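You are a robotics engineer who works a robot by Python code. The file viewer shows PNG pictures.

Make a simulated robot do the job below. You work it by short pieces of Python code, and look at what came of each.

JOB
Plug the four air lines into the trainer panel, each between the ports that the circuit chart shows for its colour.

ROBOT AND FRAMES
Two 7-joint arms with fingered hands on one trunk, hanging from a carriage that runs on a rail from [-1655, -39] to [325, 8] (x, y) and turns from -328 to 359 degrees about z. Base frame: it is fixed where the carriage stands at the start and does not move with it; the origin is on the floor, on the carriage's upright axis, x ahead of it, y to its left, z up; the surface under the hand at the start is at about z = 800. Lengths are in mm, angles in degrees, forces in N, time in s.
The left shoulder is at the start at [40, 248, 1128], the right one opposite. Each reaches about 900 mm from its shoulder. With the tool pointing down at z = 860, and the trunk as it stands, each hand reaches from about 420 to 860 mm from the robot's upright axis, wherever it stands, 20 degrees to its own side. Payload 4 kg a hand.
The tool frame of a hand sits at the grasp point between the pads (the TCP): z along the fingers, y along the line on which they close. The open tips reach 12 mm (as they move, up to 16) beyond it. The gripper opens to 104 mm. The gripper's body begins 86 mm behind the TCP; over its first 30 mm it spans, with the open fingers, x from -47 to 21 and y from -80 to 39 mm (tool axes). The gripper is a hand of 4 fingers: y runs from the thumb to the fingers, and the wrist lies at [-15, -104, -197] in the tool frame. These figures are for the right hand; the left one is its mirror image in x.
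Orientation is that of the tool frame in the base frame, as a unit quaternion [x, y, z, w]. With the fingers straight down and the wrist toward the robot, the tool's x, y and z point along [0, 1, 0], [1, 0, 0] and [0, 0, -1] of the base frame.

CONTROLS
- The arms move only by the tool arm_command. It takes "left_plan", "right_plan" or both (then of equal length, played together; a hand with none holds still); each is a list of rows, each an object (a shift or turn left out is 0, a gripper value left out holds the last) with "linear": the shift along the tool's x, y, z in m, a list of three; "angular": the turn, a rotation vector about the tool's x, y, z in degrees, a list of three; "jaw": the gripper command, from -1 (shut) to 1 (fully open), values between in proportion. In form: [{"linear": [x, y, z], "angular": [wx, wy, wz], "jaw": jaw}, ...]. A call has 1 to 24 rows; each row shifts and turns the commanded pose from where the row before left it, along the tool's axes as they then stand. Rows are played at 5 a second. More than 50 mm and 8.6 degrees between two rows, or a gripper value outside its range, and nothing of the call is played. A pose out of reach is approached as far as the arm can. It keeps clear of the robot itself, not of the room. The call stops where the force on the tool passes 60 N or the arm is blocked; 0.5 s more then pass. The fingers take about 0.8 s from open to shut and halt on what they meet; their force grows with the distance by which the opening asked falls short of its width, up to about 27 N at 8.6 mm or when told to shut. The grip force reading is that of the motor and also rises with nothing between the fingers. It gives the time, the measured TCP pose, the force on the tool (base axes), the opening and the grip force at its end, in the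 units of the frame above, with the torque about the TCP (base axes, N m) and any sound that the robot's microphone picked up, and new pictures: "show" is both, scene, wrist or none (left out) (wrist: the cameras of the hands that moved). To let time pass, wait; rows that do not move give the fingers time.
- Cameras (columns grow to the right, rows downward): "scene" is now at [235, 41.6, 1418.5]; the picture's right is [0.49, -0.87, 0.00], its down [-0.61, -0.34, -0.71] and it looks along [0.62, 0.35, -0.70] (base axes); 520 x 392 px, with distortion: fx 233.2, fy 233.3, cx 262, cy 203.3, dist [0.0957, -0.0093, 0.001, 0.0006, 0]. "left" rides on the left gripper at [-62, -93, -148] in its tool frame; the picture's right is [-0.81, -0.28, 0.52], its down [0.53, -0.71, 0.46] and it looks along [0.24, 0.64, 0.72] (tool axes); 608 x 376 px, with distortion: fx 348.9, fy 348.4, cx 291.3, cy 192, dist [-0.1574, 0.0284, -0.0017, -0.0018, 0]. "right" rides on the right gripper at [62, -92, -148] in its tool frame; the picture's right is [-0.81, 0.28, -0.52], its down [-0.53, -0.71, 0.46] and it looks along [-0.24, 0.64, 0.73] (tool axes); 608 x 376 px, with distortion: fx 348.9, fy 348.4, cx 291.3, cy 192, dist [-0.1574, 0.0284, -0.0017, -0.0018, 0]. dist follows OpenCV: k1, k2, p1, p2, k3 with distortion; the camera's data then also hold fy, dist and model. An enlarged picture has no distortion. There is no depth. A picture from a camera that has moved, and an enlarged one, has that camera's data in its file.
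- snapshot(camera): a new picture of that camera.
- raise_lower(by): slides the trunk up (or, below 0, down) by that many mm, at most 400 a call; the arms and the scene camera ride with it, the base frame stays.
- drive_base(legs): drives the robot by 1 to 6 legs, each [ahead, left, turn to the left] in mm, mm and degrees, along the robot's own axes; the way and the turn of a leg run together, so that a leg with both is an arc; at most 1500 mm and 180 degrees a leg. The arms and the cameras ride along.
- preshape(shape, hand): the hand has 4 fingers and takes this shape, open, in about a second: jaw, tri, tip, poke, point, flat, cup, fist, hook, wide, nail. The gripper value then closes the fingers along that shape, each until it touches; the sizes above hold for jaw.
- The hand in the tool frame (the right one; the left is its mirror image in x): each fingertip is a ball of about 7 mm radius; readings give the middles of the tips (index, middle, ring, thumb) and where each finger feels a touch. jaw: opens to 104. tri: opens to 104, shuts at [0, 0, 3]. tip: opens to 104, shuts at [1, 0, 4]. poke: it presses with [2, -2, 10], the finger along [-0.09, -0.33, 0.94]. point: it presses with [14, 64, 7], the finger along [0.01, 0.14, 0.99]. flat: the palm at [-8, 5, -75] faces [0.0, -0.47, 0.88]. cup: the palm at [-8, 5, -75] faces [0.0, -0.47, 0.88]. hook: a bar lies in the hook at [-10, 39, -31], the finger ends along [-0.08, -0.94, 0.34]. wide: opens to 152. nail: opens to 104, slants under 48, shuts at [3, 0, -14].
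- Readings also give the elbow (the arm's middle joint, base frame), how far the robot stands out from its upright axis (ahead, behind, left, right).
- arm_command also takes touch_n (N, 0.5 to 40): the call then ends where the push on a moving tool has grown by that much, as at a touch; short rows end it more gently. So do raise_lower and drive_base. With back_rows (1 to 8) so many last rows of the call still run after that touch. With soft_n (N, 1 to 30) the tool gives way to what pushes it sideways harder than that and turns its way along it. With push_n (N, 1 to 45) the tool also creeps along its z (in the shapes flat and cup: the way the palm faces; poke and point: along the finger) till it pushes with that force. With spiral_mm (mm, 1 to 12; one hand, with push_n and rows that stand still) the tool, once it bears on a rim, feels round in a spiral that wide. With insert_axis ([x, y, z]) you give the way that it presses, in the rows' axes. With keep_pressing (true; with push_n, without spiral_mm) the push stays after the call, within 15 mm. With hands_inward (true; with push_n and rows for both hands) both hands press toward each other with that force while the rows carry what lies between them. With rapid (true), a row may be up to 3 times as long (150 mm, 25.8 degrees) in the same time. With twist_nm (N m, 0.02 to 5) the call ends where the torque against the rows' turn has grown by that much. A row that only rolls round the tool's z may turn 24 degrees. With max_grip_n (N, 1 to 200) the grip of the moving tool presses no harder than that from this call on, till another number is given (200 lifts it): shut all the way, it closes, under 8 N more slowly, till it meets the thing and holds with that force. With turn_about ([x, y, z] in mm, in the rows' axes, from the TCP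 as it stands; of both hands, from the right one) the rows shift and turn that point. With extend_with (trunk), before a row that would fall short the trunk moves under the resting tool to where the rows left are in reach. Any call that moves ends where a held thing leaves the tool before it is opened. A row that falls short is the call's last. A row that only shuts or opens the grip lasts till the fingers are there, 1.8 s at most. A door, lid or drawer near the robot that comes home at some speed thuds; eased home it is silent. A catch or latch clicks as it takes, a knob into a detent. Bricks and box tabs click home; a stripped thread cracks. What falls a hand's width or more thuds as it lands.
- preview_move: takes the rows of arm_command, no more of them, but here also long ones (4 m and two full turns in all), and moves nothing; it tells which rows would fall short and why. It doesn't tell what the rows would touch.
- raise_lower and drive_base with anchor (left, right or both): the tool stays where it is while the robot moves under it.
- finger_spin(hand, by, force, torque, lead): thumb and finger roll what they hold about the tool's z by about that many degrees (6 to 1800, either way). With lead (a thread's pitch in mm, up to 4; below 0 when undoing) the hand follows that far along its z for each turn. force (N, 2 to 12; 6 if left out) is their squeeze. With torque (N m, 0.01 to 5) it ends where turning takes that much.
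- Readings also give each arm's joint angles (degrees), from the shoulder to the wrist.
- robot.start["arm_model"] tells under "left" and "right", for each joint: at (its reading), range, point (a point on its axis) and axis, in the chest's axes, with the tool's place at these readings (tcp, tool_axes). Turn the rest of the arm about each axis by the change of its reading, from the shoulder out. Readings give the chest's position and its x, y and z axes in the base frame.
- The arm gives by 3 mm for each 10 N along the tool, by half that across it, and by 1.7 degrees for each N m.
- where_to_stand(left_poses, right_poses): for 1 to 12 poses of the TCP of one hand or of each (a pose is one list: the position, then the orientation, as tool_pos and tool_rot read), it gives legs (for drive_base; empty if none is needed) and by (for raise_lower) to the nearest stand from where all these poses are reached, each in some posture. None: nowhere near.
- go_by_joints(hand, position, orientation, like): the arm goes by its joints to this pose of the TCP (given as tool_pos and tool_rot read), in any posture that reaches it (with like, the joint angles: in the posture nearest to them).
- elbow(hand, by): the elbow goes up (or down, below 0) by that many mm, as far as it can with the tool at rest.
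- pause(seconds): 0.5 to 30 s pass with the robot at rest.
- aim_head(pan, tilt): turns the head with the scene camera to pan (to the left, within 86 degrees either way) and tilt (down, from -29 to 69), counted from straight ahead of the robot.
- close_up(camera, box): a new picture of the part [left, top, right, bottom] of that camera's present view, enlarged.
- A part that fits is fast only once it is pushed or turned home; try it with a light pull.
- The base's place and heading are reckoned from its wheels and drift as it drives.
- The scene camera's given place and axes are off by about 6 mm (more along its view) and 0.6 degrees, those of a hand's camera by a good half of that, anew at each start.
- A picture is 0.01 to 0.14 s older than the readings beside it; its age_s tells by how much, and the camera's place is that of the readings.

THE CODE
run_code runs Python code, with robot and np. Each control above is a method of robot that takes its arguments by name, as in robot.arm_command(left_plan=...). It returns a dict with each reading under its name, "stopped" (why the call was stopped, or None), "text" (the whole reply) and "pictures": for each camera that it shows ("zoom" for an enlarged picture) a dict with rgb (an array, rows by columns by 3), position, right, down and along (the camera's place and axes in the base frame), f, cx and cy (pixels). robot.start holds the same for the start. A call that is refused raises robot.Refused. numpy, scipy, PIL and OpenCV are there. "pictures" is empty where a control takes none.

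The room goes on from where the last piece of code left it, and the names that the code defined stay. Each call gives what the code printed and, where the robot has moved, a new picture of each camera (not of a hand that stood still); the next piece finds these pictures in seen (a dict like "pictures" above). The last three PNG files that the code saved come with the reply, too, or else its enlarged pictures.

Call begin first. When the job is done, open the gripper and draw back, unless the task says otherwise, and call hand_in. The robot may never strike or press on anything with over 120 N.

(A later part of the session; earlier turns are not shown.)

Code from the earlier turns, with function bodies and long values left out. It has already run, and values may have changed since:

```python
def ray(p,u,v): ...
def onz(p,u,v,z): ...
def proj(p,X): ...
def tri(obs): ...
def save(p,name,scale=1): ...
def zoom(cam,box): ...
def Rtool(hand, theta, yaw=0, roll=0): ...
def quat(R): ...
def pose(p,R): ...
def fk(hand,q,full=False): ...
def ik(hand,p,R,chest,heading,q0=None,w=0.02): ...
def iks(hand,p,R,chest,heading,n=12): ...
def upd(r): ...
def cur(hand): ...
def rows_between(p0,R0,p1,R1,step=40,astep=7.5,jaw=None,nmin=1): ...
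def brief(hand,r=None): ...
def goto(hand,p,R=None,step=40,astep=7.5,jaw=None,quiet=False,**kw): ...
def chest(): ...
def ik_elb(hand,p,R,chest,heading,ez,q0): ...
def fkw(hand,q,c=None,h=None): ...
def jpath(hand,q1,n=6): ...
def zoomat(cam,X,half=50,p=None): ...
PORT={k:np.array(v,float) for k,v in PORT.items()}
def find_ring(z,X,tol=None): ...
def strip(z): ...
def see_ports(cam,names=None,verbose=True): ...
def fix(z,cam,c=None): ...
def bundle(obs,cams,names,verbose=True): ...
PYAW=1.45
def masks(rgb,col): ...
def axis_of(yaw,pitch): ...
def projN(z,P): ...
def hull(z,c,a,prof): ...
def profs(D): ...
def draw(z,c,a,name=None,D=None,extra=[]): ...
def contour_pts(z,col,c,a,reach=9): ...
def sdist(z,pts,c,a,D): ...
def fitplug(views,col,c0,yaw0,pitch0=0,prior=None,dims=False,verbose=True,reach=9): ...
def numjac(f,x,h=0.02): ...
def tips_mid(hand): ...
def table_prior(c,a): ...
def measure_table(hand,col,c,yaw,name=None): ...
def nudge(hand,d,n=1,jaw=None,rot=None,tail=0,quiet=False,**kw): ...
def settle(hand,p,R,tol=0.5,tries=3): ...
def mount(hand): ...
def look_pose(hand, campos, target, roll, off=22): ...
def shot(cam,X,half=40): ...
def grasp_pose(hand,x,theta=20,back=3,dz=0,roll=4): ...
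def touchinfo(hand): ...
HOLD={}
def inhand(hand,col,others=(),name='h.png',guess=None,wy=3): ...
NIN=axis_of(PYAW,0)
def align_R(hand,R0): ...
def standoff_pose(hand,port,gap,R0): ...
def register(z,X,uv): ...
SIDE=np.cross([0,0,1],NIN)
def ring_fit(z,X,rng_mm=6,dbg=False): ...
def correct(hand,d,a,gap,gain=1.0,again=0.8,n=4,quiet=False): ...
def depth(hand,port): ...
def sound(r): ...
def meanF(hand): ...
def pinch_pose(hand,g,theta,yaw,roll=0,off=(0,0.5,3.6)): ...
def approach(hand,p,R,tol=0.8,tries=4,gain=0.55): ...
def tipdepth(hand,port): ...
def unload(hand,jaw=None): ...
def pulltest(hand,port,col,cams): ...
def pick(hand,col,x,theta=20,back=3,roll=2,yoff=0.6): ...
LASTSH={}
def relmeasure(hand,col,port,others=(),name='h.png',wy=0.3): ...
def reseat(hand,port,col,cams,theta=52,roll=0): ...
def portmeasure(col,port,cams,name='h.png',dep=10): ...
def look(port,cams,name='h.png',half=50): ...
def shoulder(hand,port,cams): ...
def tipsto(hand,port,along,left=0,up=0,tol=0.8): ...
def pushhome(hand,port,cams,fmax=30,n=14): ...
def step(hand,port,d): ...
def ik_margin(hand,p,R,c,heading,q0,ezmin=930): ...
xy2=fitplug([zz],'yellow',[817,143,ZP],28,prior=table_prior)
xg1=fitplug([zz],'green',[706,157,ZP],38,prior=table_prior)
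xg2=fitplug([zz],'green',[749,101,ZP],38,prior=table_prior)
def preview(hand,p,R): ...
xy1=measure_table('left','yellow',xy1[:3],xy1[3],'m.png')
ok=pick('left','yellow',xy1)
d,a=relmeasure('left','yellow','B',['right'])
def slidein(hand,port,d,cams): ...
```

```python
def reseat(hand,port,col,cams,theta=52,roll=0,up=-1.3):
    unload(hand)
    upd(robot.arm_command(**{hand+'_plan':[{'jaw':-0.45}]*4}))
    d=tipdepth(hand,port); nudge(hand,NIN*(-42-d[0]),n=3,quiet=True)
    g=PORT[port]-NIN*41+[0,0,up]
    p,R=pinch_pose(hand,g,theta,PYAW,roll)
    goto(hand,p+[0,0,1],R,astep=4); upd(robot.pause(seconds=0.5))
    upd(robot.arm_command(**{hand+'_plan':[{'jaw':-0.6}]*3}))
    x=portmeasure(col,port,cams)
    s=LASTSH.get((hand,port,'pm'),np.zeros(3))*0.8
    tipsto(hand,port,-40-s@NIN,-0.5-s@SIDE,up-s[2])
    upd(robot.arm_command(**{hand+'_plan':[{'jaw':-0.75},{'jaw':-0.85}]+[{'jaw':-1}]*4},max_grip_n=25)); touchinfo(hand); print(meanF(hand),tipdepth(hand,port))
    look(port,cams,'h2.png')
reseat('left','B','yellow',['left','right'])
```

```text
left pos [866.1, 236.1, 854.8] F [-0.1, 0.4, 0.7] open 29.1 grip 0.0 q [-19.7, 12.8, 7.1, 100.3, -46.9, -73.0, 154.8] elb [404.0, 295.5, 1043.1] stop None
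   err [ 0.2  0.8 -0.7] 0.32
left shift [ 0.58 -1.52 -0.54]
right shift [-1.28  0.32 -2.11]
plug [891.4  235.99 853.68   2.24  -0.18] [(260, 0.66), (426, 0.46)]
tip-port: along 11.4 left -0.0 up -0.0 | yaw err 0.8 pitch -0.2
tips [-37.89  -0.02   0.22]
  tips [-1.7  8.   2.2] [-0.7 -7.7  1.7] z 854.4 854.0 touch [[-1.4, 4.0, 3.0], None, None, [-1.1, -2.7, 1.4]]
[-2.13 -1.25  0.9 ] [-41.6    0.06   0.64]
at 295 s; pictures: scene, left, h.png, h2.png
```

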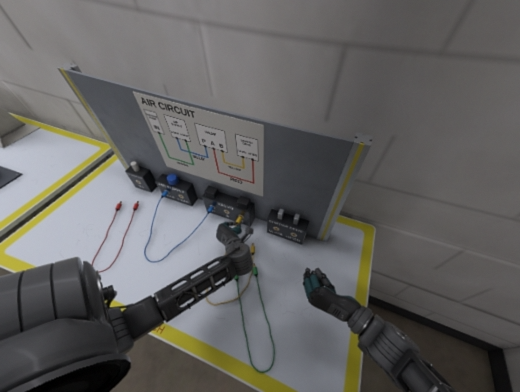

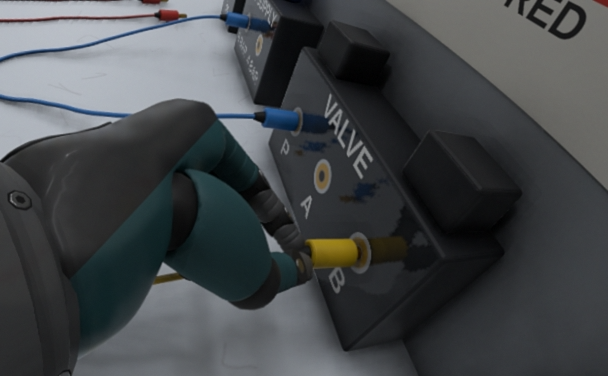

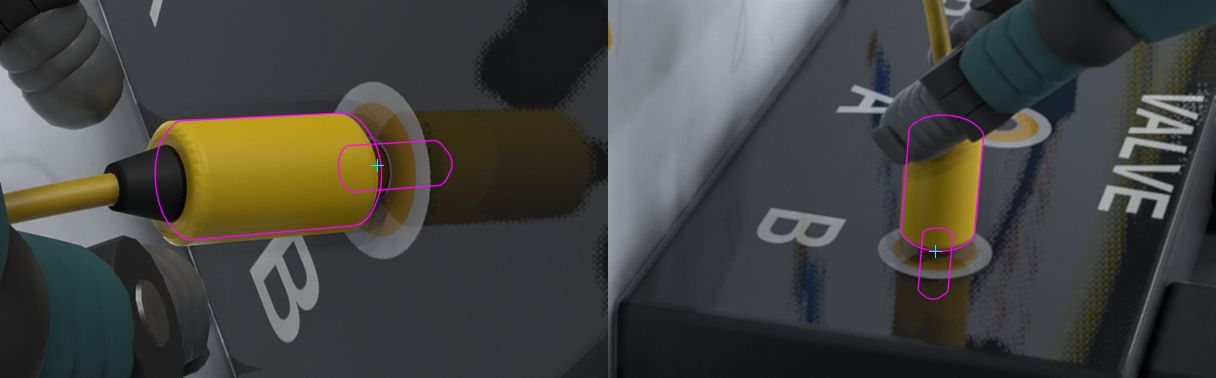

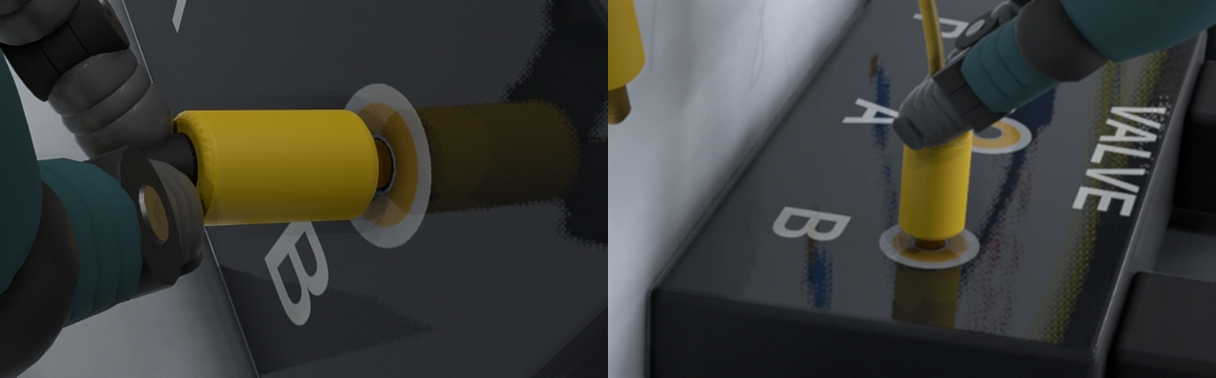

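```python
def pushhome(hand,port,cams,fmax=31,n=16):
    F=meanF(hand); snapped=False
    for i in range(n):
        fy=F@SIDE; corr=SIDE*np.clip(fy*0.25,-0.7,0.7)*(abs(fy)>1.0)
        r=nudge(hand,NIN*2.0+corr,n=2,tail=2,quiet=True); F=np.array(r[hand+'_mean force'])
        print(tipdepth(hand,port),F,r[hand+'_grasp_force'],r[hand+'_fingertips'][0],r[hand+'_fingertips'][3],sound(r),r['stopped'] or '')
        if sound(r): snapped=True; break
        if F@NIN<-fmax or tipdepth(hand,port)[0]>-27 or r['stopped']: break
    touchinfo(hand); look(port,cams); return snapped
pushhome('left','B',['left','right'])
```

```text
[-41.4   -0.04   0.44] [-4.08 -0.64  1.03] 24.9 [-1.7, 8.0, 2.2] [-0.7, -7.7, 1.7] [] 
[-40.29   0.33   0.74] [-5.29 -1.48  1.95] 25.1 [-1.7, 8.0, 2.2] [-0.7, -7.7, 1.7] [] 
[-39.89   0.32   0.34] [-9.56 -1.15  2.13] 25.0 [-1.7, 8.0, 2.2] [-0.7, -7.7, 1.7] [] 
[-39.1   -0.     0.33] [-12.55  -3.01   3.66] 25.2 [-1.7, 8.0, 2.2] [-0.7, -7.7, 1.7] [] 
[-38.81  -0.4   -0.17] [-15.32  -1.42   3.69] 25.2 [-1.7, 8.0, 2.2] [-0.7, -7.7, 1.7] [] 
[-38.5   -0.    -0.48] [-16.9   -1.17   3.51] 25.1 [-1.7, 8.0, 2.2] [-0.7, -7.7, 1.7] [] 
[-38.    -0.02  -0.88] [-20.97  -1.93   4.61] 25.2 [-1.7, 8.0, 2.2] [-0.7, -7.7, 1.7] [] 
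[-38.31   0.78  -2.11] [-24.22  -1.55   5.67] 25.2 [-1.7, 8.0, 2.2] [1.1, -6.5, 2.1] [] 
[-37.81   0.87  -2.12] [-26.04  -1.72   6.28] 25.1 [-1.7, 8.0, 2.2] [1.1, -6.5, 2.1] [] 
[-37.26   4.77  -6.44] [-18.45   3.49  -1.01] 25.2 [-2.4, 2.1, 0.6] [6.0, 1.7, -4.0] [] 
[-34.52   4.48  -7.03] [-18.09   3.95  -0.08] 24.8 [-3.1, -1.4, 0.1] [6.0, 2.5, -2.0] [('heard', 'snap')] 
  tips [-3.1 -1.4  0.1] [ 6.   2.5 -2. ] z 849.5 843.7 touch [[-3.8, 0.4, -0.1], None, None, None]
at 307 s; pictures: scene, right, left, h.png
```

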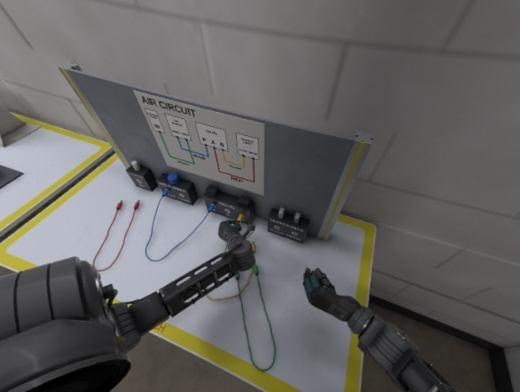

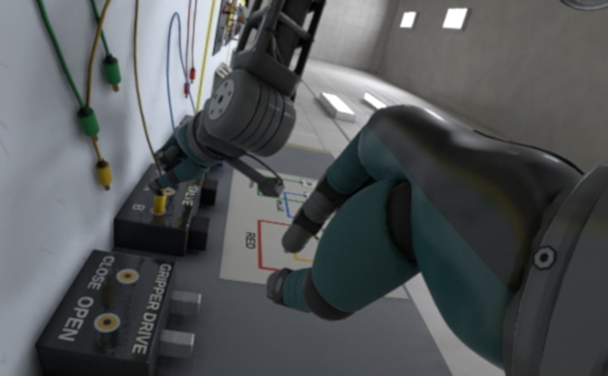

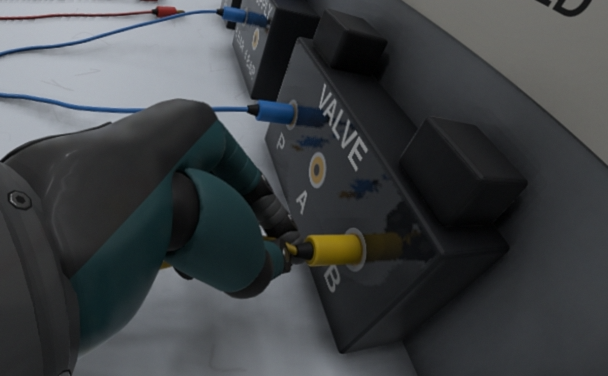

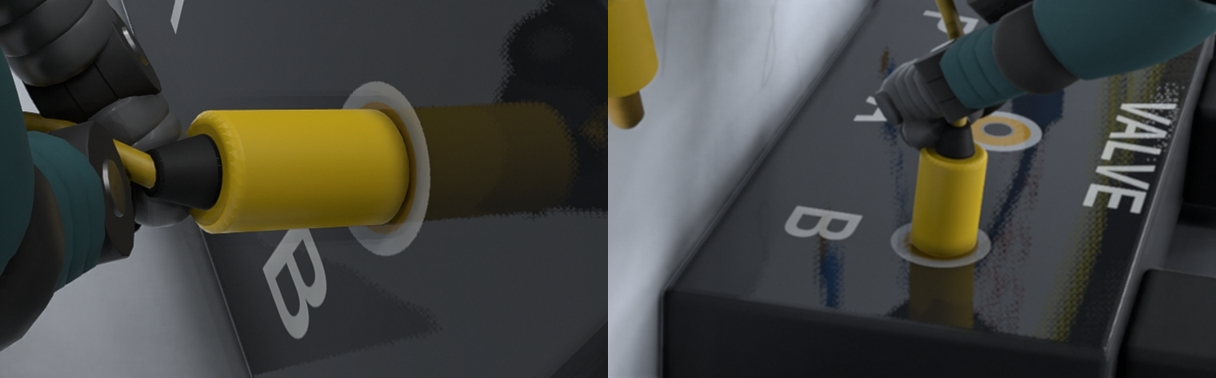

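```python
upd(robot.arm_command(left_plan=[{'jaw':-1}]*2,max_grip_n=5))
nudge('left',-NIN*7,n=3,tail=1)
upd(robot.arm_command(left_plan=[{'jaw':-0.45}]*4,max_grip_n=22)); brief('left'); touchinfo('left')
tipsto('left','B',-32,0,0)
x=pulltest('left','B','yellow',['left','right'])
```

```text
left pos [873.7, 237.6, 847.8] F [-1.3, 0.4, -3.4] open 0.1 grip 5.1 q [-17.7, 12.5, 7.8, 97.9, -46.4, -72.6, 153.7] elb [408.7, 284.9, 1041.1] stop None
left pos [873.6, 237.6, 847.8] F [-0.2, 0.3, 0.0] open 27.2 grip 0.1 q [-17.9, 12.5, 7.8, 97.9, -46.5, -72.4, 153.8] elb [408.3, 286.2, 1040.7] stop None
  tips [-0.2 21.3  4.5] [  0.4 -23.3   3.4] z 845.0 845.5 touch None
tips [-32.34  -0.59   0.15]
  tips [-1.9 10.9  2.6] [  0.5 -13.4   2.1] z 857.0 855.6 touch [[0.1, 7.5, 4.1], None, None, [1.0, -8.5, 2.9]]
  pull 0.5 N, tips [-20.26   0.16   4.41] []
  pull 2.6 N, tips [-20.53  -0.08   5.02] []
  pull 2.9 N, tips [-19.61  -0.34   5.21] []
  pull 5.9 N, tips [-20.62  -0.69   5.7 ] []
left pos [862.4, 235.6, 883.1] F [-0.8, -0.5, 0.5] open 30.2 grip 0.1 q [-20.5, 11.2, 9.0, 105.9, -45.9, -75.5, 149.2] elb [393.1, 289.6, 1039.3] stop None
left shift [-0.01 -0.84 -0.49]
right shift [-1.97  0.6  -2.79]
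plug [897.64 236.84 853.17  -3.59   3.43] [(324, 0.65), (267, 0.6)]
tip-port: along 17.5 left -2.4 up 1.4 | yaw err -5.0 pitch 3.4
at 328 s; pictures: scene, right, left, h.png
```

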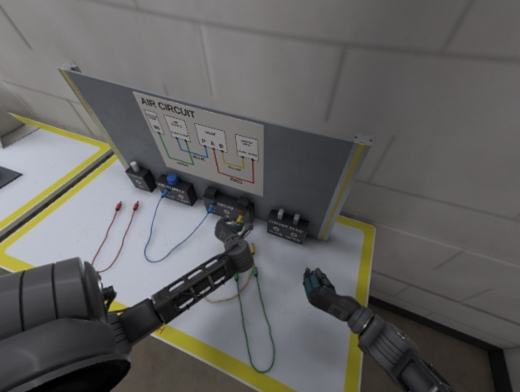

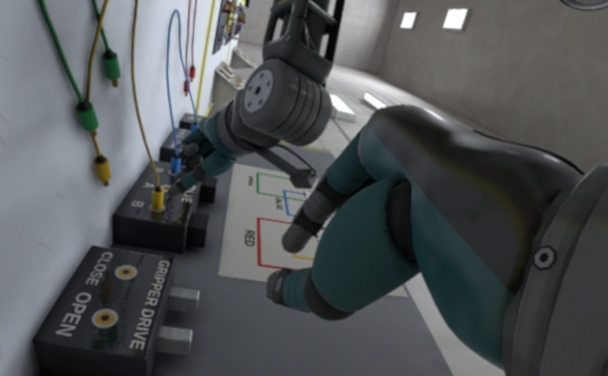

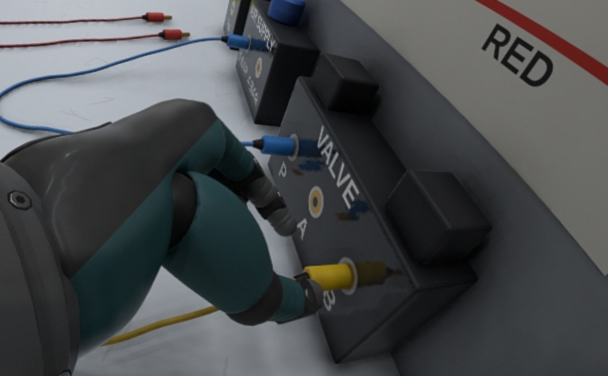

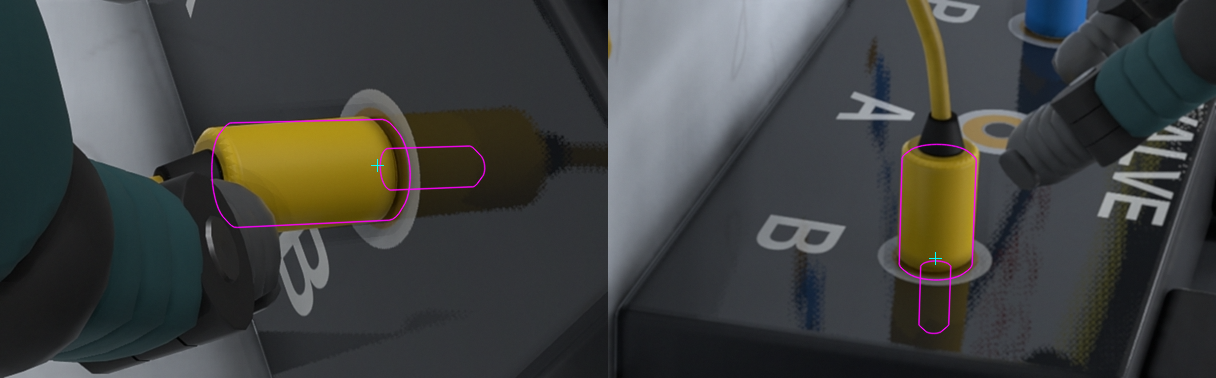

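```python
nudge('left',[-40,0,50],n=2)
goto('left',[800,330,1000],Rtool('left',25,-5,-2))
a=zoomat('scene',np.array([720,150,805.]),75); save(a,'m.png',1.5)
```

```text
left pos [823.8, 236.9, 933.2] F [-0.7, -0.5, -0.1] open 30.2 grip 0.0 q [-27.9, 12.0, 8.4, 119.9, -44.4, -82.2, 146.0] elb [364.1, 314.8, 1058.2] stop None
left pos [800.0, 329.2, 999.4] F [0.0, 0.0, 0.2] open 30.2 grip 0.1 q [-34.1, 21.1, 33.5, 133.0, -5.7, -97.2, 111.2] elb [378.1, 378.7, 1090.0] stop None
   err [ 0.  -0.8 -0.6] 0.36
at 330 s; pictures: scene, left, m.png
```

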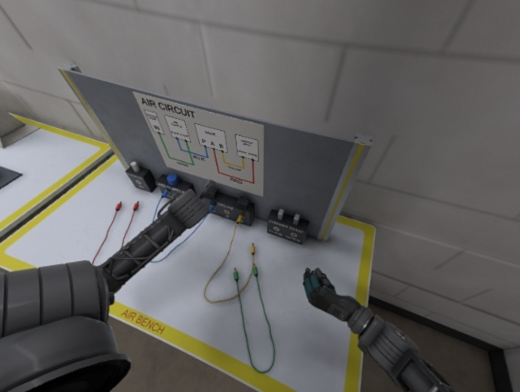

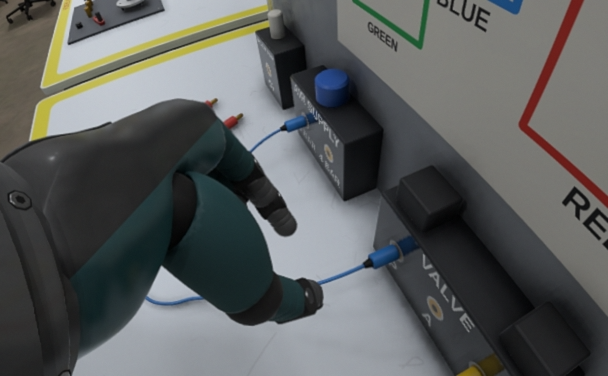

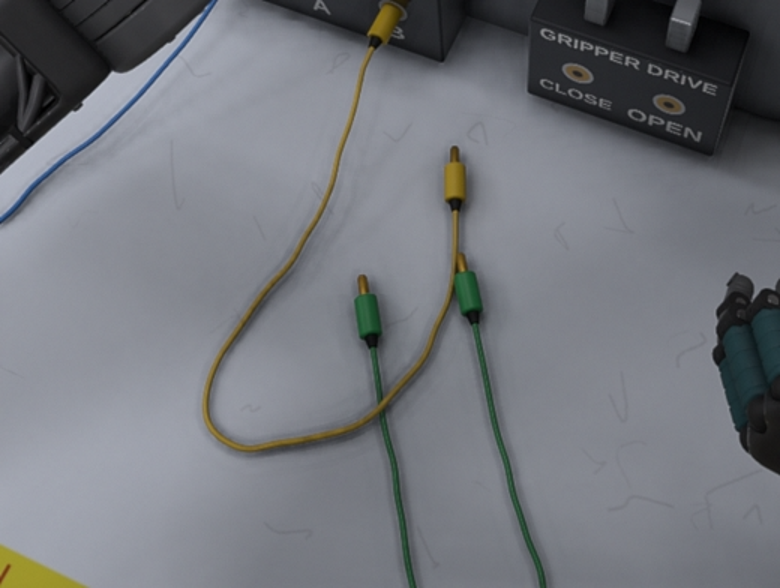

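```python
def hover(hand,col,x,dz=24,name='m.png',theta=20,roll=2):
    pg,Rg=grasp_pose(hand,x,dz=dz,roll=roll,theta=theta)
    print(preview(hand,pg,Rg)[:160])
    goto(hand,pg+[0,0,60],Rtool(hand,theta+5,min(x[3],10),-roll),quiet=True)
    upd(robot.arm_command(**{hand+'_plan':[{'jaw':-0.42}]*3}))
    goto(hand,pg,Rg); upd(robot.pause(seconds=0.5))
    return measure_table(hand,col,x[:3],x[3],name)
xy2=fitplug([fix(zoomat('scene',xy2[:3],42),'scene')],'yellow',xy2[:3],xy2[3],prior=table_prior)
xy2=hover('left','yellow',xy2)
```

```text
plug [817.02 144.2  807.5   25.19  -0.  ] [(151, 0.15)]
every row is in reach
left fingertips at the last pose, as now bent (base frame): [[804.0, 164.0, 829.0], [792.0, 132.0, 875.0], [776.0, 120.0, 877.0], [823.0, 
left pos [812.7, 140.8, 836.0] F [0.3, 0.6, 0.0] open 30.5 grip 0.1 q [1.7, 4.2, 5.7, 91.5, -32.3, -110.7, 143.6] elb [471.7, 186.1, 1029.7] stop None
   err [-0.6 -1.8  1.5] 0.45
plug [814.46 144.85 807.51  24.78   0.01] [(290, 0.15)]
at 334 s; pictures: scene, left, m.png
```

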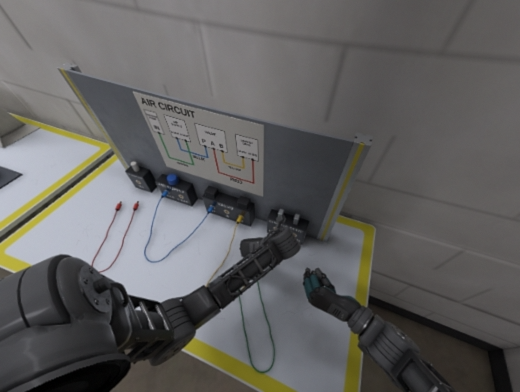

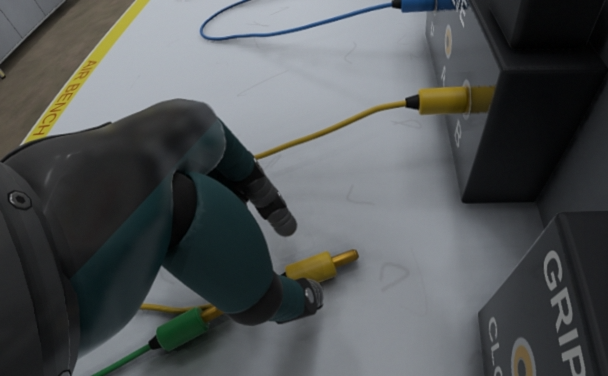

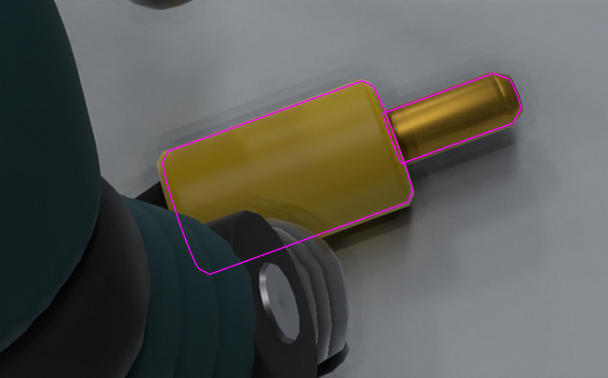

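```python
def pick(hand,col,x,theta=20,back=3,roll=2,yoff=0.6,lift=True):
    p,R=grasp_pose(hand,x,theta=theta,dz=8,roll=roll,back=back); p=p-R@[0,yoff,0]
    goto(hand,p,R,step=8,quiet=True); upd(robot.pause(seconds=0.5)); approach(hand,p,R,tol=1.2)
    r=nudge(hand,[0,0,-13],n=13,touch_n=4); touchinfo(hand)
    if not r['stopped']: print('no touch'); 
    r=upd(robot.arm_command(**{hand+'_plan':[{'jaw':-1}]*3},max_grip_n=5)); touchinfo(hand)
    r=upd(robot.arm_command(**{hand+'_plan':[{'jaw':-1}]*4},max_grip_n=18)); brief(hand); touchinfo(hand)
    tc=r.get(hand+'_touch')
    ok=bool(tc and tc[0] and tc[3] and tc[0][1]-tc[3][1]>13)
    t,R=cur(hand); a=R.T@axis_of(x[3],0); HOLD[hand]=(np.array([0,1.0,5.0])+back*a,a)
    if not ok: print('grip doubtful'); return False
    if lift: nudge(hand,[0,0,16],n=3,quiet=True); nudge(hand,[0,0,30],n=3,tail=2); touchinfo(hand)
    return True
if pick('left','yellow',xy2,lift=False):
    nudge('left',[0,0,5],n=1,quiet=True)
    nudge('left',[-8,22,6],n=4,quiet=True)
    goto('left',[780,190,900],Rtool('left',20,0,-2),step=12,astep=4)
    goto('left',[750,250,980],Rtool('left',25,-20,-2),step=15,astep=4); touchinfo('left')
```

```text
approach err [-0.8  0.3  0.7] 0.2
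left pos [810.3, 142.6, 812.6] F [-0.5, -1.2, 0.5] open 30.8 grip 0.1 q [1.4, 3.8, 5.7, 88.0, -32.6, -107.5, 144.9] elb [469.4, 185.9, 1027.5] stop stopped in row 8 (left hand): the force on the tool changed by as much as was asked; the commanded pose now lies on the row's line, as far along as the tool got
  tips [-0.6 21.4  3.2] [  0.  -23.4   3. ] z 809.2 810.4 touch [[4.5, 23.1, 10.6], None, None, None]
  tips [-0.5 13.3  3.9] [ -0.6 -12.9   3.4] z 808.5 809.8 touch [[-0.7, 7.4, 3.9], None, None, [0.1, -6.6, 2.7]]
left pos [810.3, 142.7, 812.3] F [1.0, 0.2, 0.1] open 11.0 grip 8.0 q [1.4, 3.8, 5.7, 87.9, -32.6, -107.4, 145.0] elb [469.4, 185.9, 1027.5] stop None
  tips [-0.5 13.3  3.9] [  0.1 -11.7   2.5] z 808.4 810.3 touch [[-1.5, 8.4, 4.6], None, None, [0.0, -5.3, 3.2]]
left pos [780.9, 190.6, 902.4] F [-1.0, 0.2, -0.1] open 11.0 grip 8.5 q [-18.4, 13.3, 6.1, 119.8, -25.8, -105.6, 122.5] elb [407.3, 291.8, 1039.9] stop None
   err [0.9 0.6 2.4] 0.47
left pos [749.5, 246.6, 978.9] F [-0.2, -0.5, -0.7] open 11.0 grip 7.9 q [-42.5, 18.6, 20.8, 141.9, -12.7, -90.6, 111.3] elb [338.7, 388.4, 1108.3] stop None
   err [-0.5 -3.4 -1.1] 0.1
  tips [-0.5 13.3  3.9] [  0.1 -11.7   2.5] z 975.1 977.0 touch [[-2.0, 8.6, 4.1], None, None, [0.0, -5.3, 2.5]]
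at 349 s; pictures: scene, left
```

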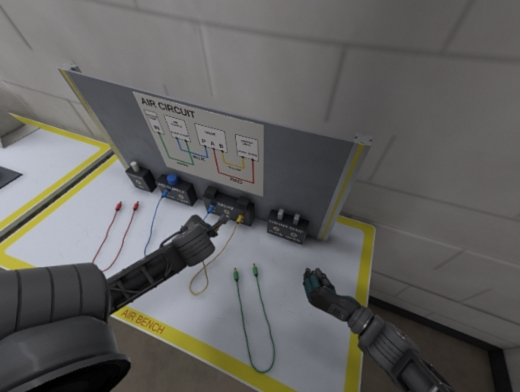

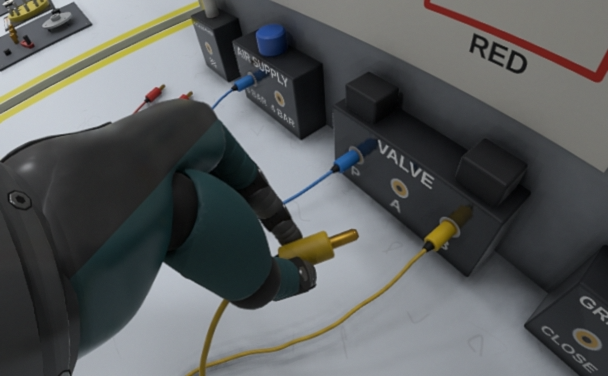

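```python
x=inhand('left','yellow',wy=3)
goto('left',[795,305,850],Rtool('left',20,-10,-2),step=15,astep=4); touchinfo('left')
x=inhand('left','yellow',wy=3,name='h2.png')
```

```text
plug [753.9  245.32 981.52 -17.94   1.3 ] [(305, 0.16)]
in hand centre [-5.26  0.2  -0.45] axis [-0.92  0.03  0.4 ] tip world [782.2  236.16 982.19] yaw/pitch [-17.94   1.3 ]
left pos [795.1, 308.7, 850.5] F [-0.1, 0.1, 0.0] open 11.1 grip 8.3 q [-32.7, 19.6, 19.8, 113.8, -12.8, -81.3, 117.2] elb [374.6, 365.5, 1082.1] stop None
   err [0.1 3.7 0.5] 0.37
  tips [-0.5 13.3  3.9] [ -1.3 -12.    3.7] z 846.5 847.9 touch [[-0.3, 7.9, 4.0], None, None, [-0.8, -6.5, 3.2]]
plug [800.55 308.01 850.45  -7.74  -1.7 ] [(293, 0.14)]
in hand centre [-5.13  0.23  1.93] axis [-0.93  0.03  0.37] tip world [830.01 304.   849.57] yaw/pitch [-7.74 -1.7 ]
at 351 s; pictures: scene, left, h.png, h2.png
```

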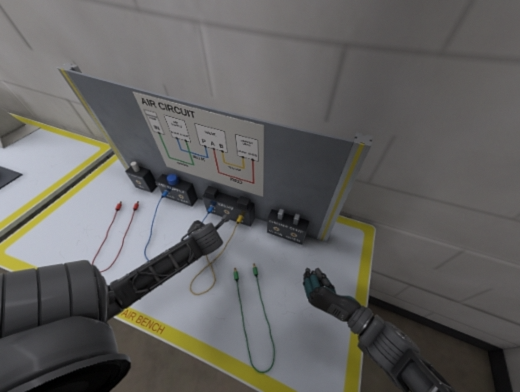

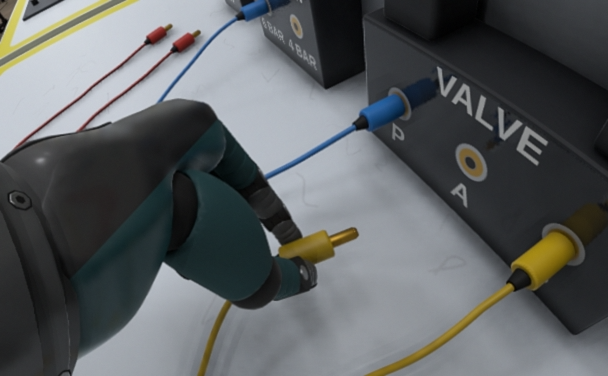

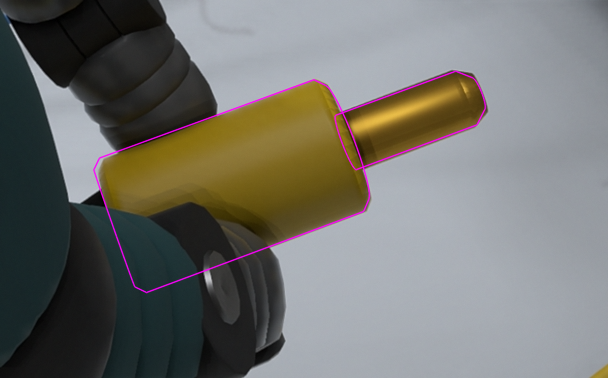

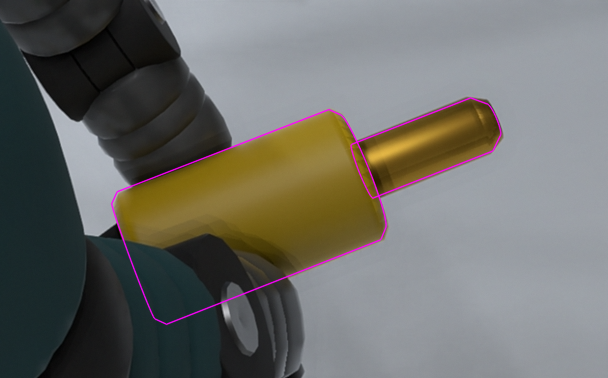

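```python
def putdown(hand):
    t,R=cur(hand); nudge(hand,[0,0,820-t[2]],n=4,quiet=True)
    nudge(hand,[0,0,-12],n=10,touch_n=3)
    upd(robot.arm_command(**{hand+'_plan':[{'jaw':-0.6},{'jaw':-0.5},{'jaw':-0.42},{'jaw':-0.42}]}))
    upd(robot.pause(seconds=1.0))
    nudge(hand,[0,0,50],n=4,tail=1)
putdown('left')
goto('left',[800,400,980],Rtool('left',25,-5,-2))
a=zoomat('scene',np.array([720,190,805.]),75); save(a,'m.png',1.5)
zz=fix(zoomat('scene',np.array([720,130,805.]),42),'scene')
xg1=fitplug([zz],'green',xg1[:3],36,prior=table_prior); xg2=fitplug([zz],'green',xg2[:3],36,prior=table_prior)
```

```text
left pos [794.8, 308.0, 812.5] F [-0.1, -0.6, -0.1] open 11.2 grip 11.6 q [-30.7, 18.2, 17.7, 107.3, -15.5, -76.5, 119.1] elb [378.9, 352.4, 1074.2] stop stopped in row 10 (left hand): the force on the tool changed by as much as was asked; the commanded pose now lies on the row's line, as far along as the tool got
left pos [794.0, 307.9, 861.8] F [-1.2, -0.7, 0.2] open 29.7 grip 0.0 q [-32.8, 19.1, 20.8, 115.9, -12.6, -82.9, 115.8] elb [373.6, 362.6, 1082.4] stop None
left pos [799.7, 399.8, 980.2] F [0.0, 0.3, 0.1] open 29.7 grip 0.1 q [-39.9, 20.4, 42.2, 127.1, 0.4, -86.9, 108.1] elb [354.3, 396.9, 1112.5] stop None
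   err [-0.3 -0.2  0.2] 0.16
plug [702.03 157.32 807.5   35.41  -0.  ] [(176, 0.32)]
plug [743.94 100.7  807.5   35.69  -0.01] [(171, 0.29)]
at 360 s; pictures: scene, left, m.png
```

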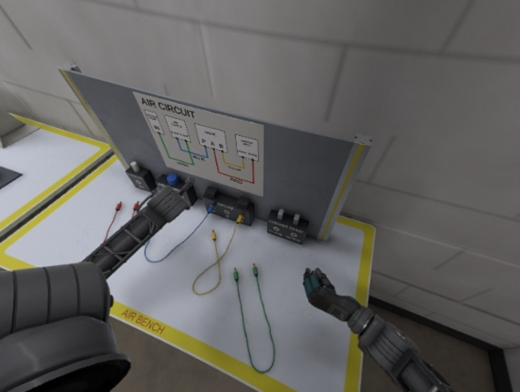

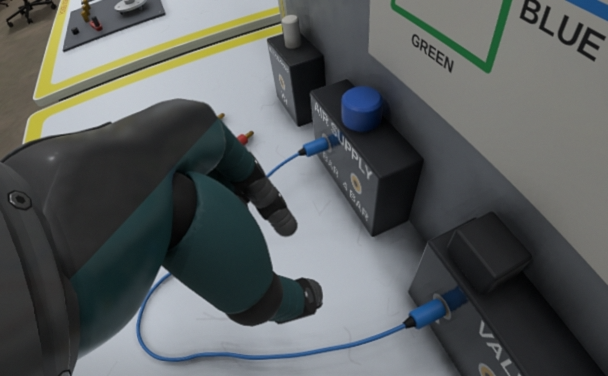

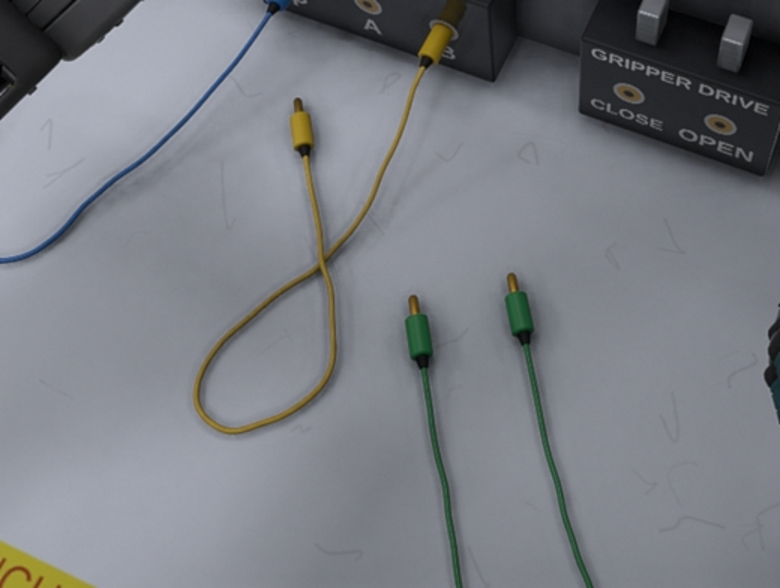

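```python
pg,Rg=grasp_pose('left',xg1,dz=24,roll=2)
goto('left',[730,190,900],Rtool('left',25,0,-2))
print(preview('left',pg,Rg)[:400])
pg2,_=grasp_pose('left',xg1,dz=0,roll=2); print(preview('left',pg2,Rg)[:400])
```

```text
left pos [730.7, 187.7, 899.8] F [-0.3, -0.8, 0.1] open 29.7 grip 0.0 q [-28.2, 11.9, 1.7, 126.5, -31.2, -102.5, 131.4] elb [359.5, 314.1, 1059.1] stop None
   err [ 0.7 -2.3 -0.2] 0.2
every row is in reach
left fingertips at the last pose, as now bent (base frame): [[688.0, 175.0, 831.0], [681.0, 140.0, 878.0], [668.0, 128.0, 879.0], [714.0, 138.0, 834.0]]
every row is in reach
left fingertips at the last pose, as now bent (base frame): [[688.0, 175.0, 807.0], [681.0, 140.0, 854.0], [668.0, 127.0, 855.0], [714.0, 138.0, 810.0]]
at 362 s; pictures: scene, left
```

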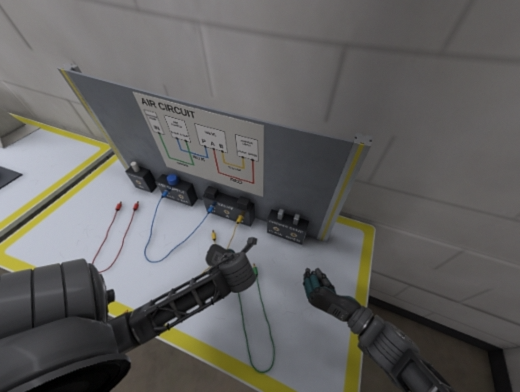

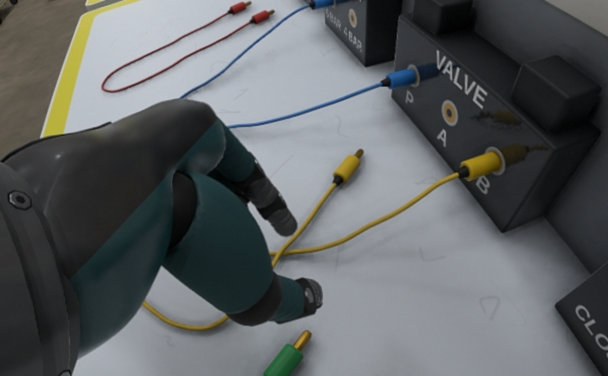

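```python
goto('left',pg,Rg,step=15,astep=5); upd(robot.pause(seconds=0.5))
xg1=measure_table('left','green',xg1[:3],xg1[3],'m.png')
ok=pick('left','green',xg1,lift=False)
if ok:
    nudge('left',[0,0,16],n=3,quiet=True)
    goto('left',[720,180,900],Rtool('left',20,10,-2),step=12,astep=4); touchinfo('left')
    x=inhand('left','green',wy=3)
```

```text
left pos [698.9, 158.1, 834.4] F [-0.4, 0.1, -0.8] open 29.7 grip 0.1 q [-12.6, -5.1, 6.7, 106.6, -37.6, -115.1, 150.2] elb [373.3, 190.4, 1030.0] stop None
   err [ 0.3  3.1 -0.1] 0.29
plug [701.29 158.87 807.5   35.21   0.  ] [(271, 0.12)]
approach err [-0.4  1.  -0.6] 0.55
left pos [698.3, 156.5, 813.5] F [-0.1, 0.4, 1.3] open 29.7 grip 0.0 q [-12.7, -1.7, 4.4, 102.9, -32.8, -114.3, 155.5] elb [383.3, 204.0, 1026.4] stop stopped in row 8 (left hand): the force on the tool changed by as much as was asked; the commanded pose now lies on the row's line, as far along as the tool got
  tips [ 0.4 21.8  3.5] [ -0.2 -22.6   2.9] z 809.3 811.7 touch [[5.1, 22.5, 11.0], None, None, None]
  tips [-1.8 10.6  5.5] [ -0.4 -14.9   2.7] z 808.6 811.8 touch [[-0.7, 5.3, 4.9], None, None, [-0.6, -9.4, 3.2]]
left pos [698.3, 156.5, 813.4] F [-0.5, 0.7, 0.2] open 8.1 grip 8.0 q [-12.7, -1.7, 4.4, 102.9, -32.8, -114.2, 155.5] elb [383.3, 204.0, 1026.4] stop None
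  tips [-0.2  9.7  3.8] [ -0.4 -14.9   2.7] z 809.5 811.6 touch [[-1.0, 5.5, 3.7], None, None, [0.5, -9.2, 3.3]]
left pos [718.7, 178.2, 904.2] F [0.1, 0.3, -0.7] open 8.1 grip 8.4 q [-21.8, 7.3, 2.5, 124.2, -32.5, -112.9, 130.8] elb [371.8, 272.4, 1040.2] stop None
   err [-1.3 -1.8  4.2] 0.3
  tips [-0.2  9.7  3.8] [ -0.4 -14.9   2.7] z 900.4 902.3 touch [[-0.5, 4.7, 4.4], None, None, [-0.4, -9.0, 2.5]]
plug [723.34 178.74 899.77   7.09   2.06] [(328, 0.42)]
in hand centre [-2.85 -0.12  5.78] axis [-0.95 -0.05  0.31] tip world [752.85 182.41 900.84] yaw/pitch [7.09 2.06]
at 376 s; pictures: scene, left, m.png, h.png
```

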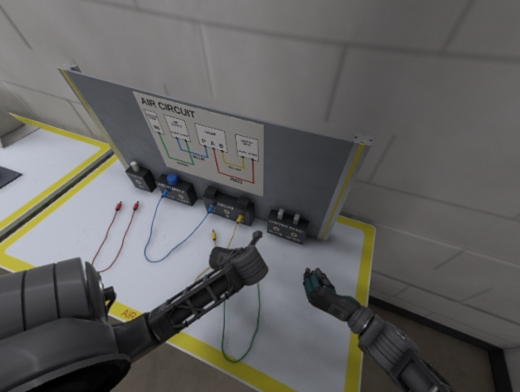

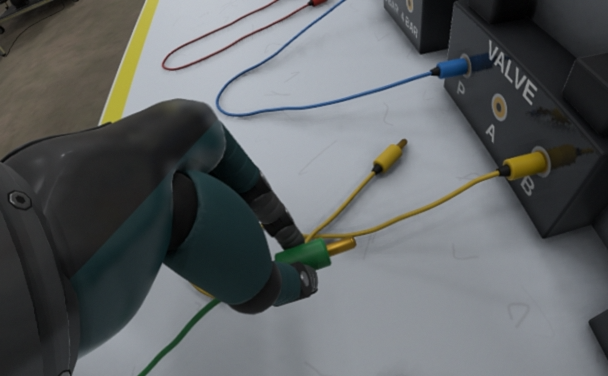

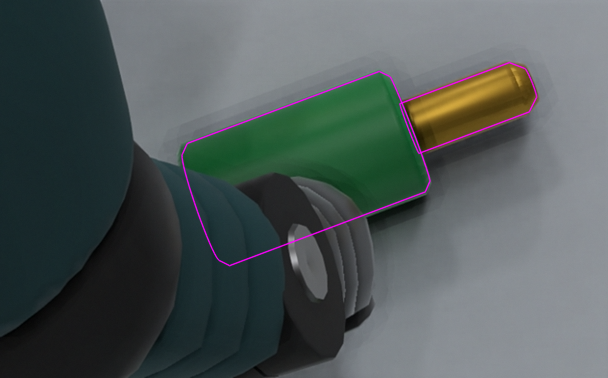

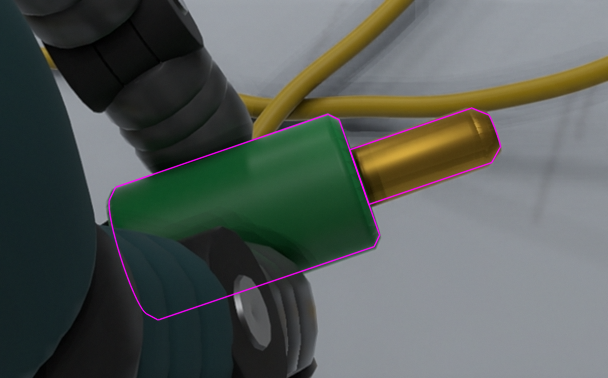

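```python
upd(robot.arm_command(left_plan=[{'jaw':-1}]*2,max_grip_n=24))
goto('left',[750,300,990],Rtool('left',22,-5,-2),step=15,astep=4)
goto('left',[800,490,950],Rtool('left',20,0,-3),step=15,astep=4); touchinfo('left')
for cp in ([610,-60,960],[590,-80,980],[600,-130,970]):
    p,R=look_pose('right',np.array(cp,float),[875,517,850],-100); tx=preview('right',p,R); print(cp,tx[:200])
    if tx.startswith('every row'): goto('right',p,R); break
```

```text
left pos [752.1, 300.4, 988.4] F [-0.4, 1.4, -0.2] open 7.6 grip 10.3 q [-37.0, 16.7, 27.8, 138.8, -11.1, -101.4, 111.9] elb [348.8, 367.6, 1090.7] stop None
   err [ 2.1  0.4 -1.6] 0.24
left pos [800.2, 493.3, 948.3] F [-0.4, 0.3, -0.8] open 7.6 grip 10.8 q [-38.5, 21.6, 50.8, 113.6, 6.7, -82.3, 100.5] elb [367.1, 401.5, 1110.6] stop None
   err [ 0.2  3.3 -1.7] 0.16
  tips [-2.1 11.1  6.2] [ -1.4 -13.7   3.6] z 942.6 946.2 touch [[-1.9, 6.3, 5.0], None, None, [-1.4, -8.8, 3.2]]
[610, -60, 960] every row is in reach
right fingertips at the last pose, as now bent (base frame): [[700.0, 105.0, 1006.0], [672.0, 62.0, 1024.0], [673.0, 53.0, 1040.0], [713.0, 81.0, 999.0]]
right pos [707.4, 91.3, 1006.1] F [0.0, -0.1, 0.0] open 12.4 grip 0.1 q [65.2, -3.5, -113.7, 76.0, -145.9, -27.3, 143.7] elb [406.3, -344.0, 1205.5] stop None
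   err [ 1.7 -2.1  2.8] 0.3
at 386 s; pictures: scene, right, left
```

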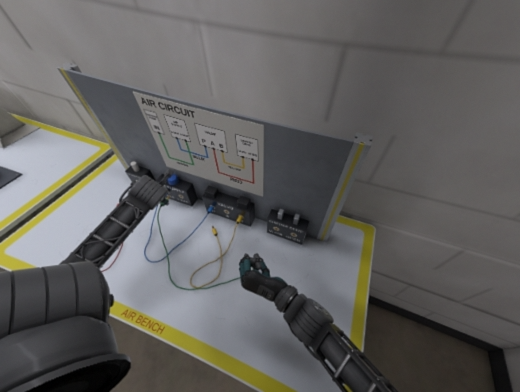

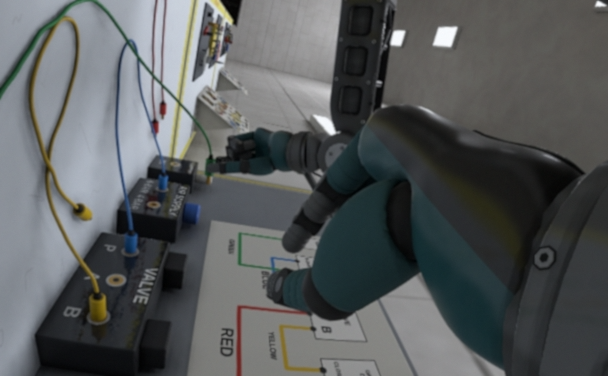

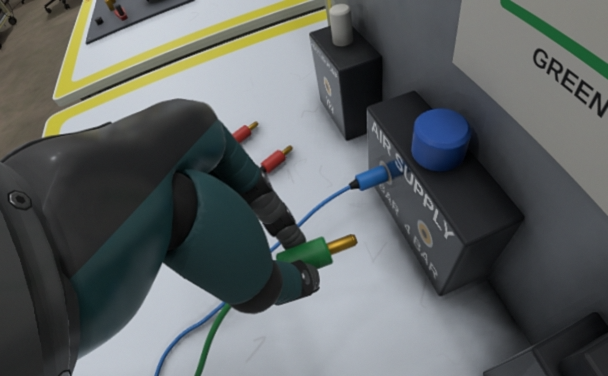

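```python
x=inhand('left','green',['right'],wy=0.3)
p,R=standoff_pose('left','4',32,Rtool('left',20,PYAW,-4))
goto('left',p,R,step=12,astep=4); upd(robot.pause(seconds=0.5))
d,a=relmeasure('left','green','4',['right'],name='h2.png')
```

```text
plug [804.99 490.83 944.24  -1.71   2.9 ] [(297, 0.41), (411, 0.21)]
in hand centre [-3.35 -1.95  5.67] axis [-0.95 -0.03  0.3 ] tip world [834.69 489.94 945.74] yaw/pitch [-1.71  2.9 ]
left pos [835.7, 515.5, 861.1] F [-0.6, 0.4, 0.7] open 7.6 grip 10.4 q [-29.2, 26.5, 43.2, 92.4, 3.2, -74.3, 103.5] elb [419.6, 389.4, 1095.8] stop None
   err [-0.2 -2.5  0.4] 0.17
left shift [ 0.61 -0.1   0.12]
right shift [-1.93  0.73 -1.36]
plug [840.37 514.83 857.2    1.61  -0.35] [(253, 0.2), (408, 0.29)]
tip-port: along -32.6 left -1.1 up 0.6 | yaw err 0.2 pitch -0.4 hold (array([-2.95, -0.52,  5.47]), array([-0.95, -0.02,  0.3 ]))
at 388 s; pictures: scene, left, h.png, h2.png
```

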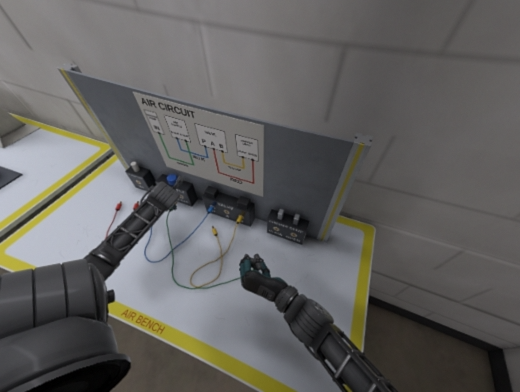

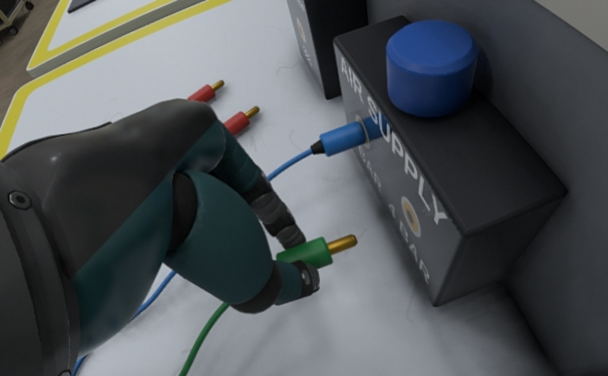

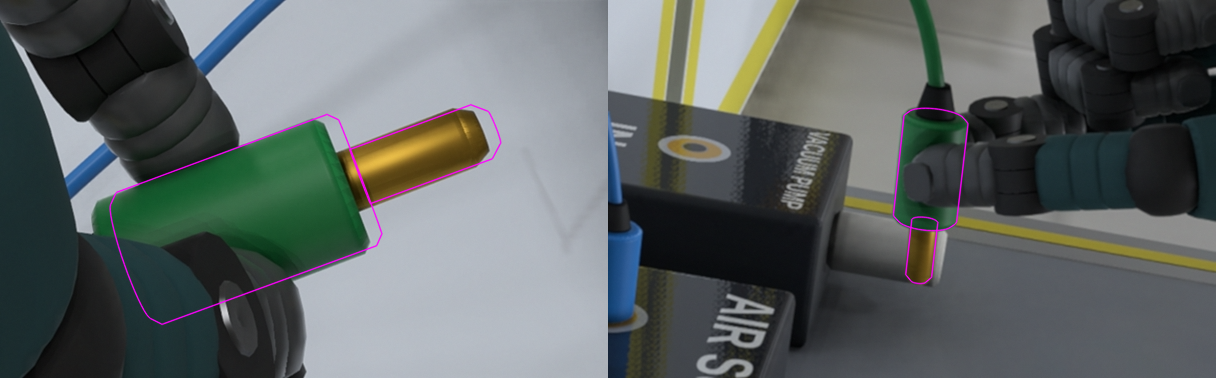

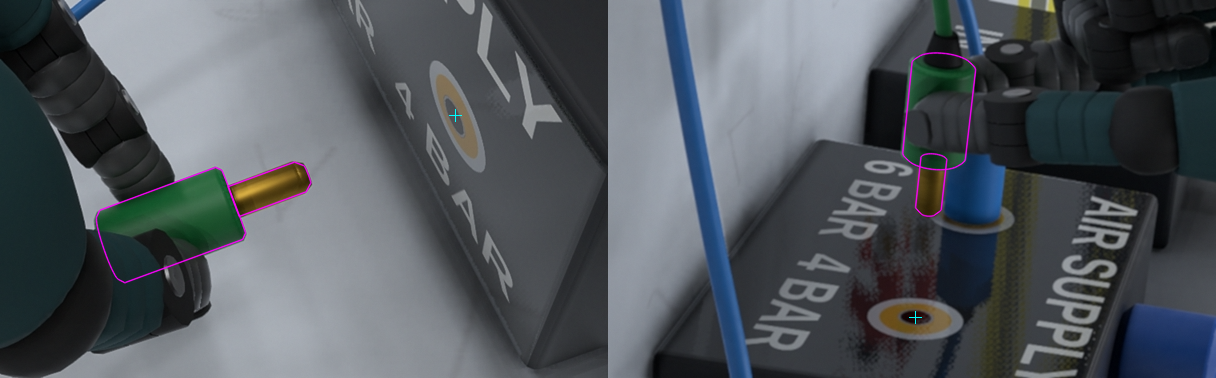

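```python
correct('left',d,a,10,gain=0.8)
d,a=relmeasure('left','green','4',['right'],name='h2.png')
if np.linalg.norm(d-NIN*(d@NIN))<2: slidein('left','4',d,['left','right'])
```

```text
left pos [857.0, 516.4, 861.0] F [-0.7, 0.4, -0.2] open 7.6 grip 10.6 q [-25.7, 29.0, 41.9, 88.2, 3.0, -74.1, 103.1] elb [441.8, 387.7, 1096.5] stop None
left no ring, use [ 0.61 -0.1   0.12]
right shift [-2.03  0.81 -1.22]
plug [862.86 515.3  856.71   1.52  -0.24] [(330, 0.15), (377, 0.3)]
tip-port: along -10.1 left -1.2 up 0.2 | yaw err 0.1 pitch -0.2 hold (array([-4.24, -1.11,  5.9 ]), array([-0.95, -0.03,  0.3 ]))
first [6.69 1.37 0.86] [-2.4, -0.3, 0.1] stopped in row 11 (left hand): the force on the tool changed by as much as was asked; the commanded pose now lies on the row's line, as far along as the tool got
second [13.04 -0.33 -0.9 ] [-5.4, -1.8, 1.5] stopped in row 12 (left hand): the force on the tool changed by as much as was asked; the commanded pose now lies on the row's line, as far along as the tool got []
  tips [-0.8  9.5  5.6] [  0.3 -13.1   2. ] z 854.2 858.9 touch [[-0.6, 6.0, 4.1], None, None, [0.0, -7.8, 3.4]]
at 396 s; pictures: scene, left, h2.png, h.png
```

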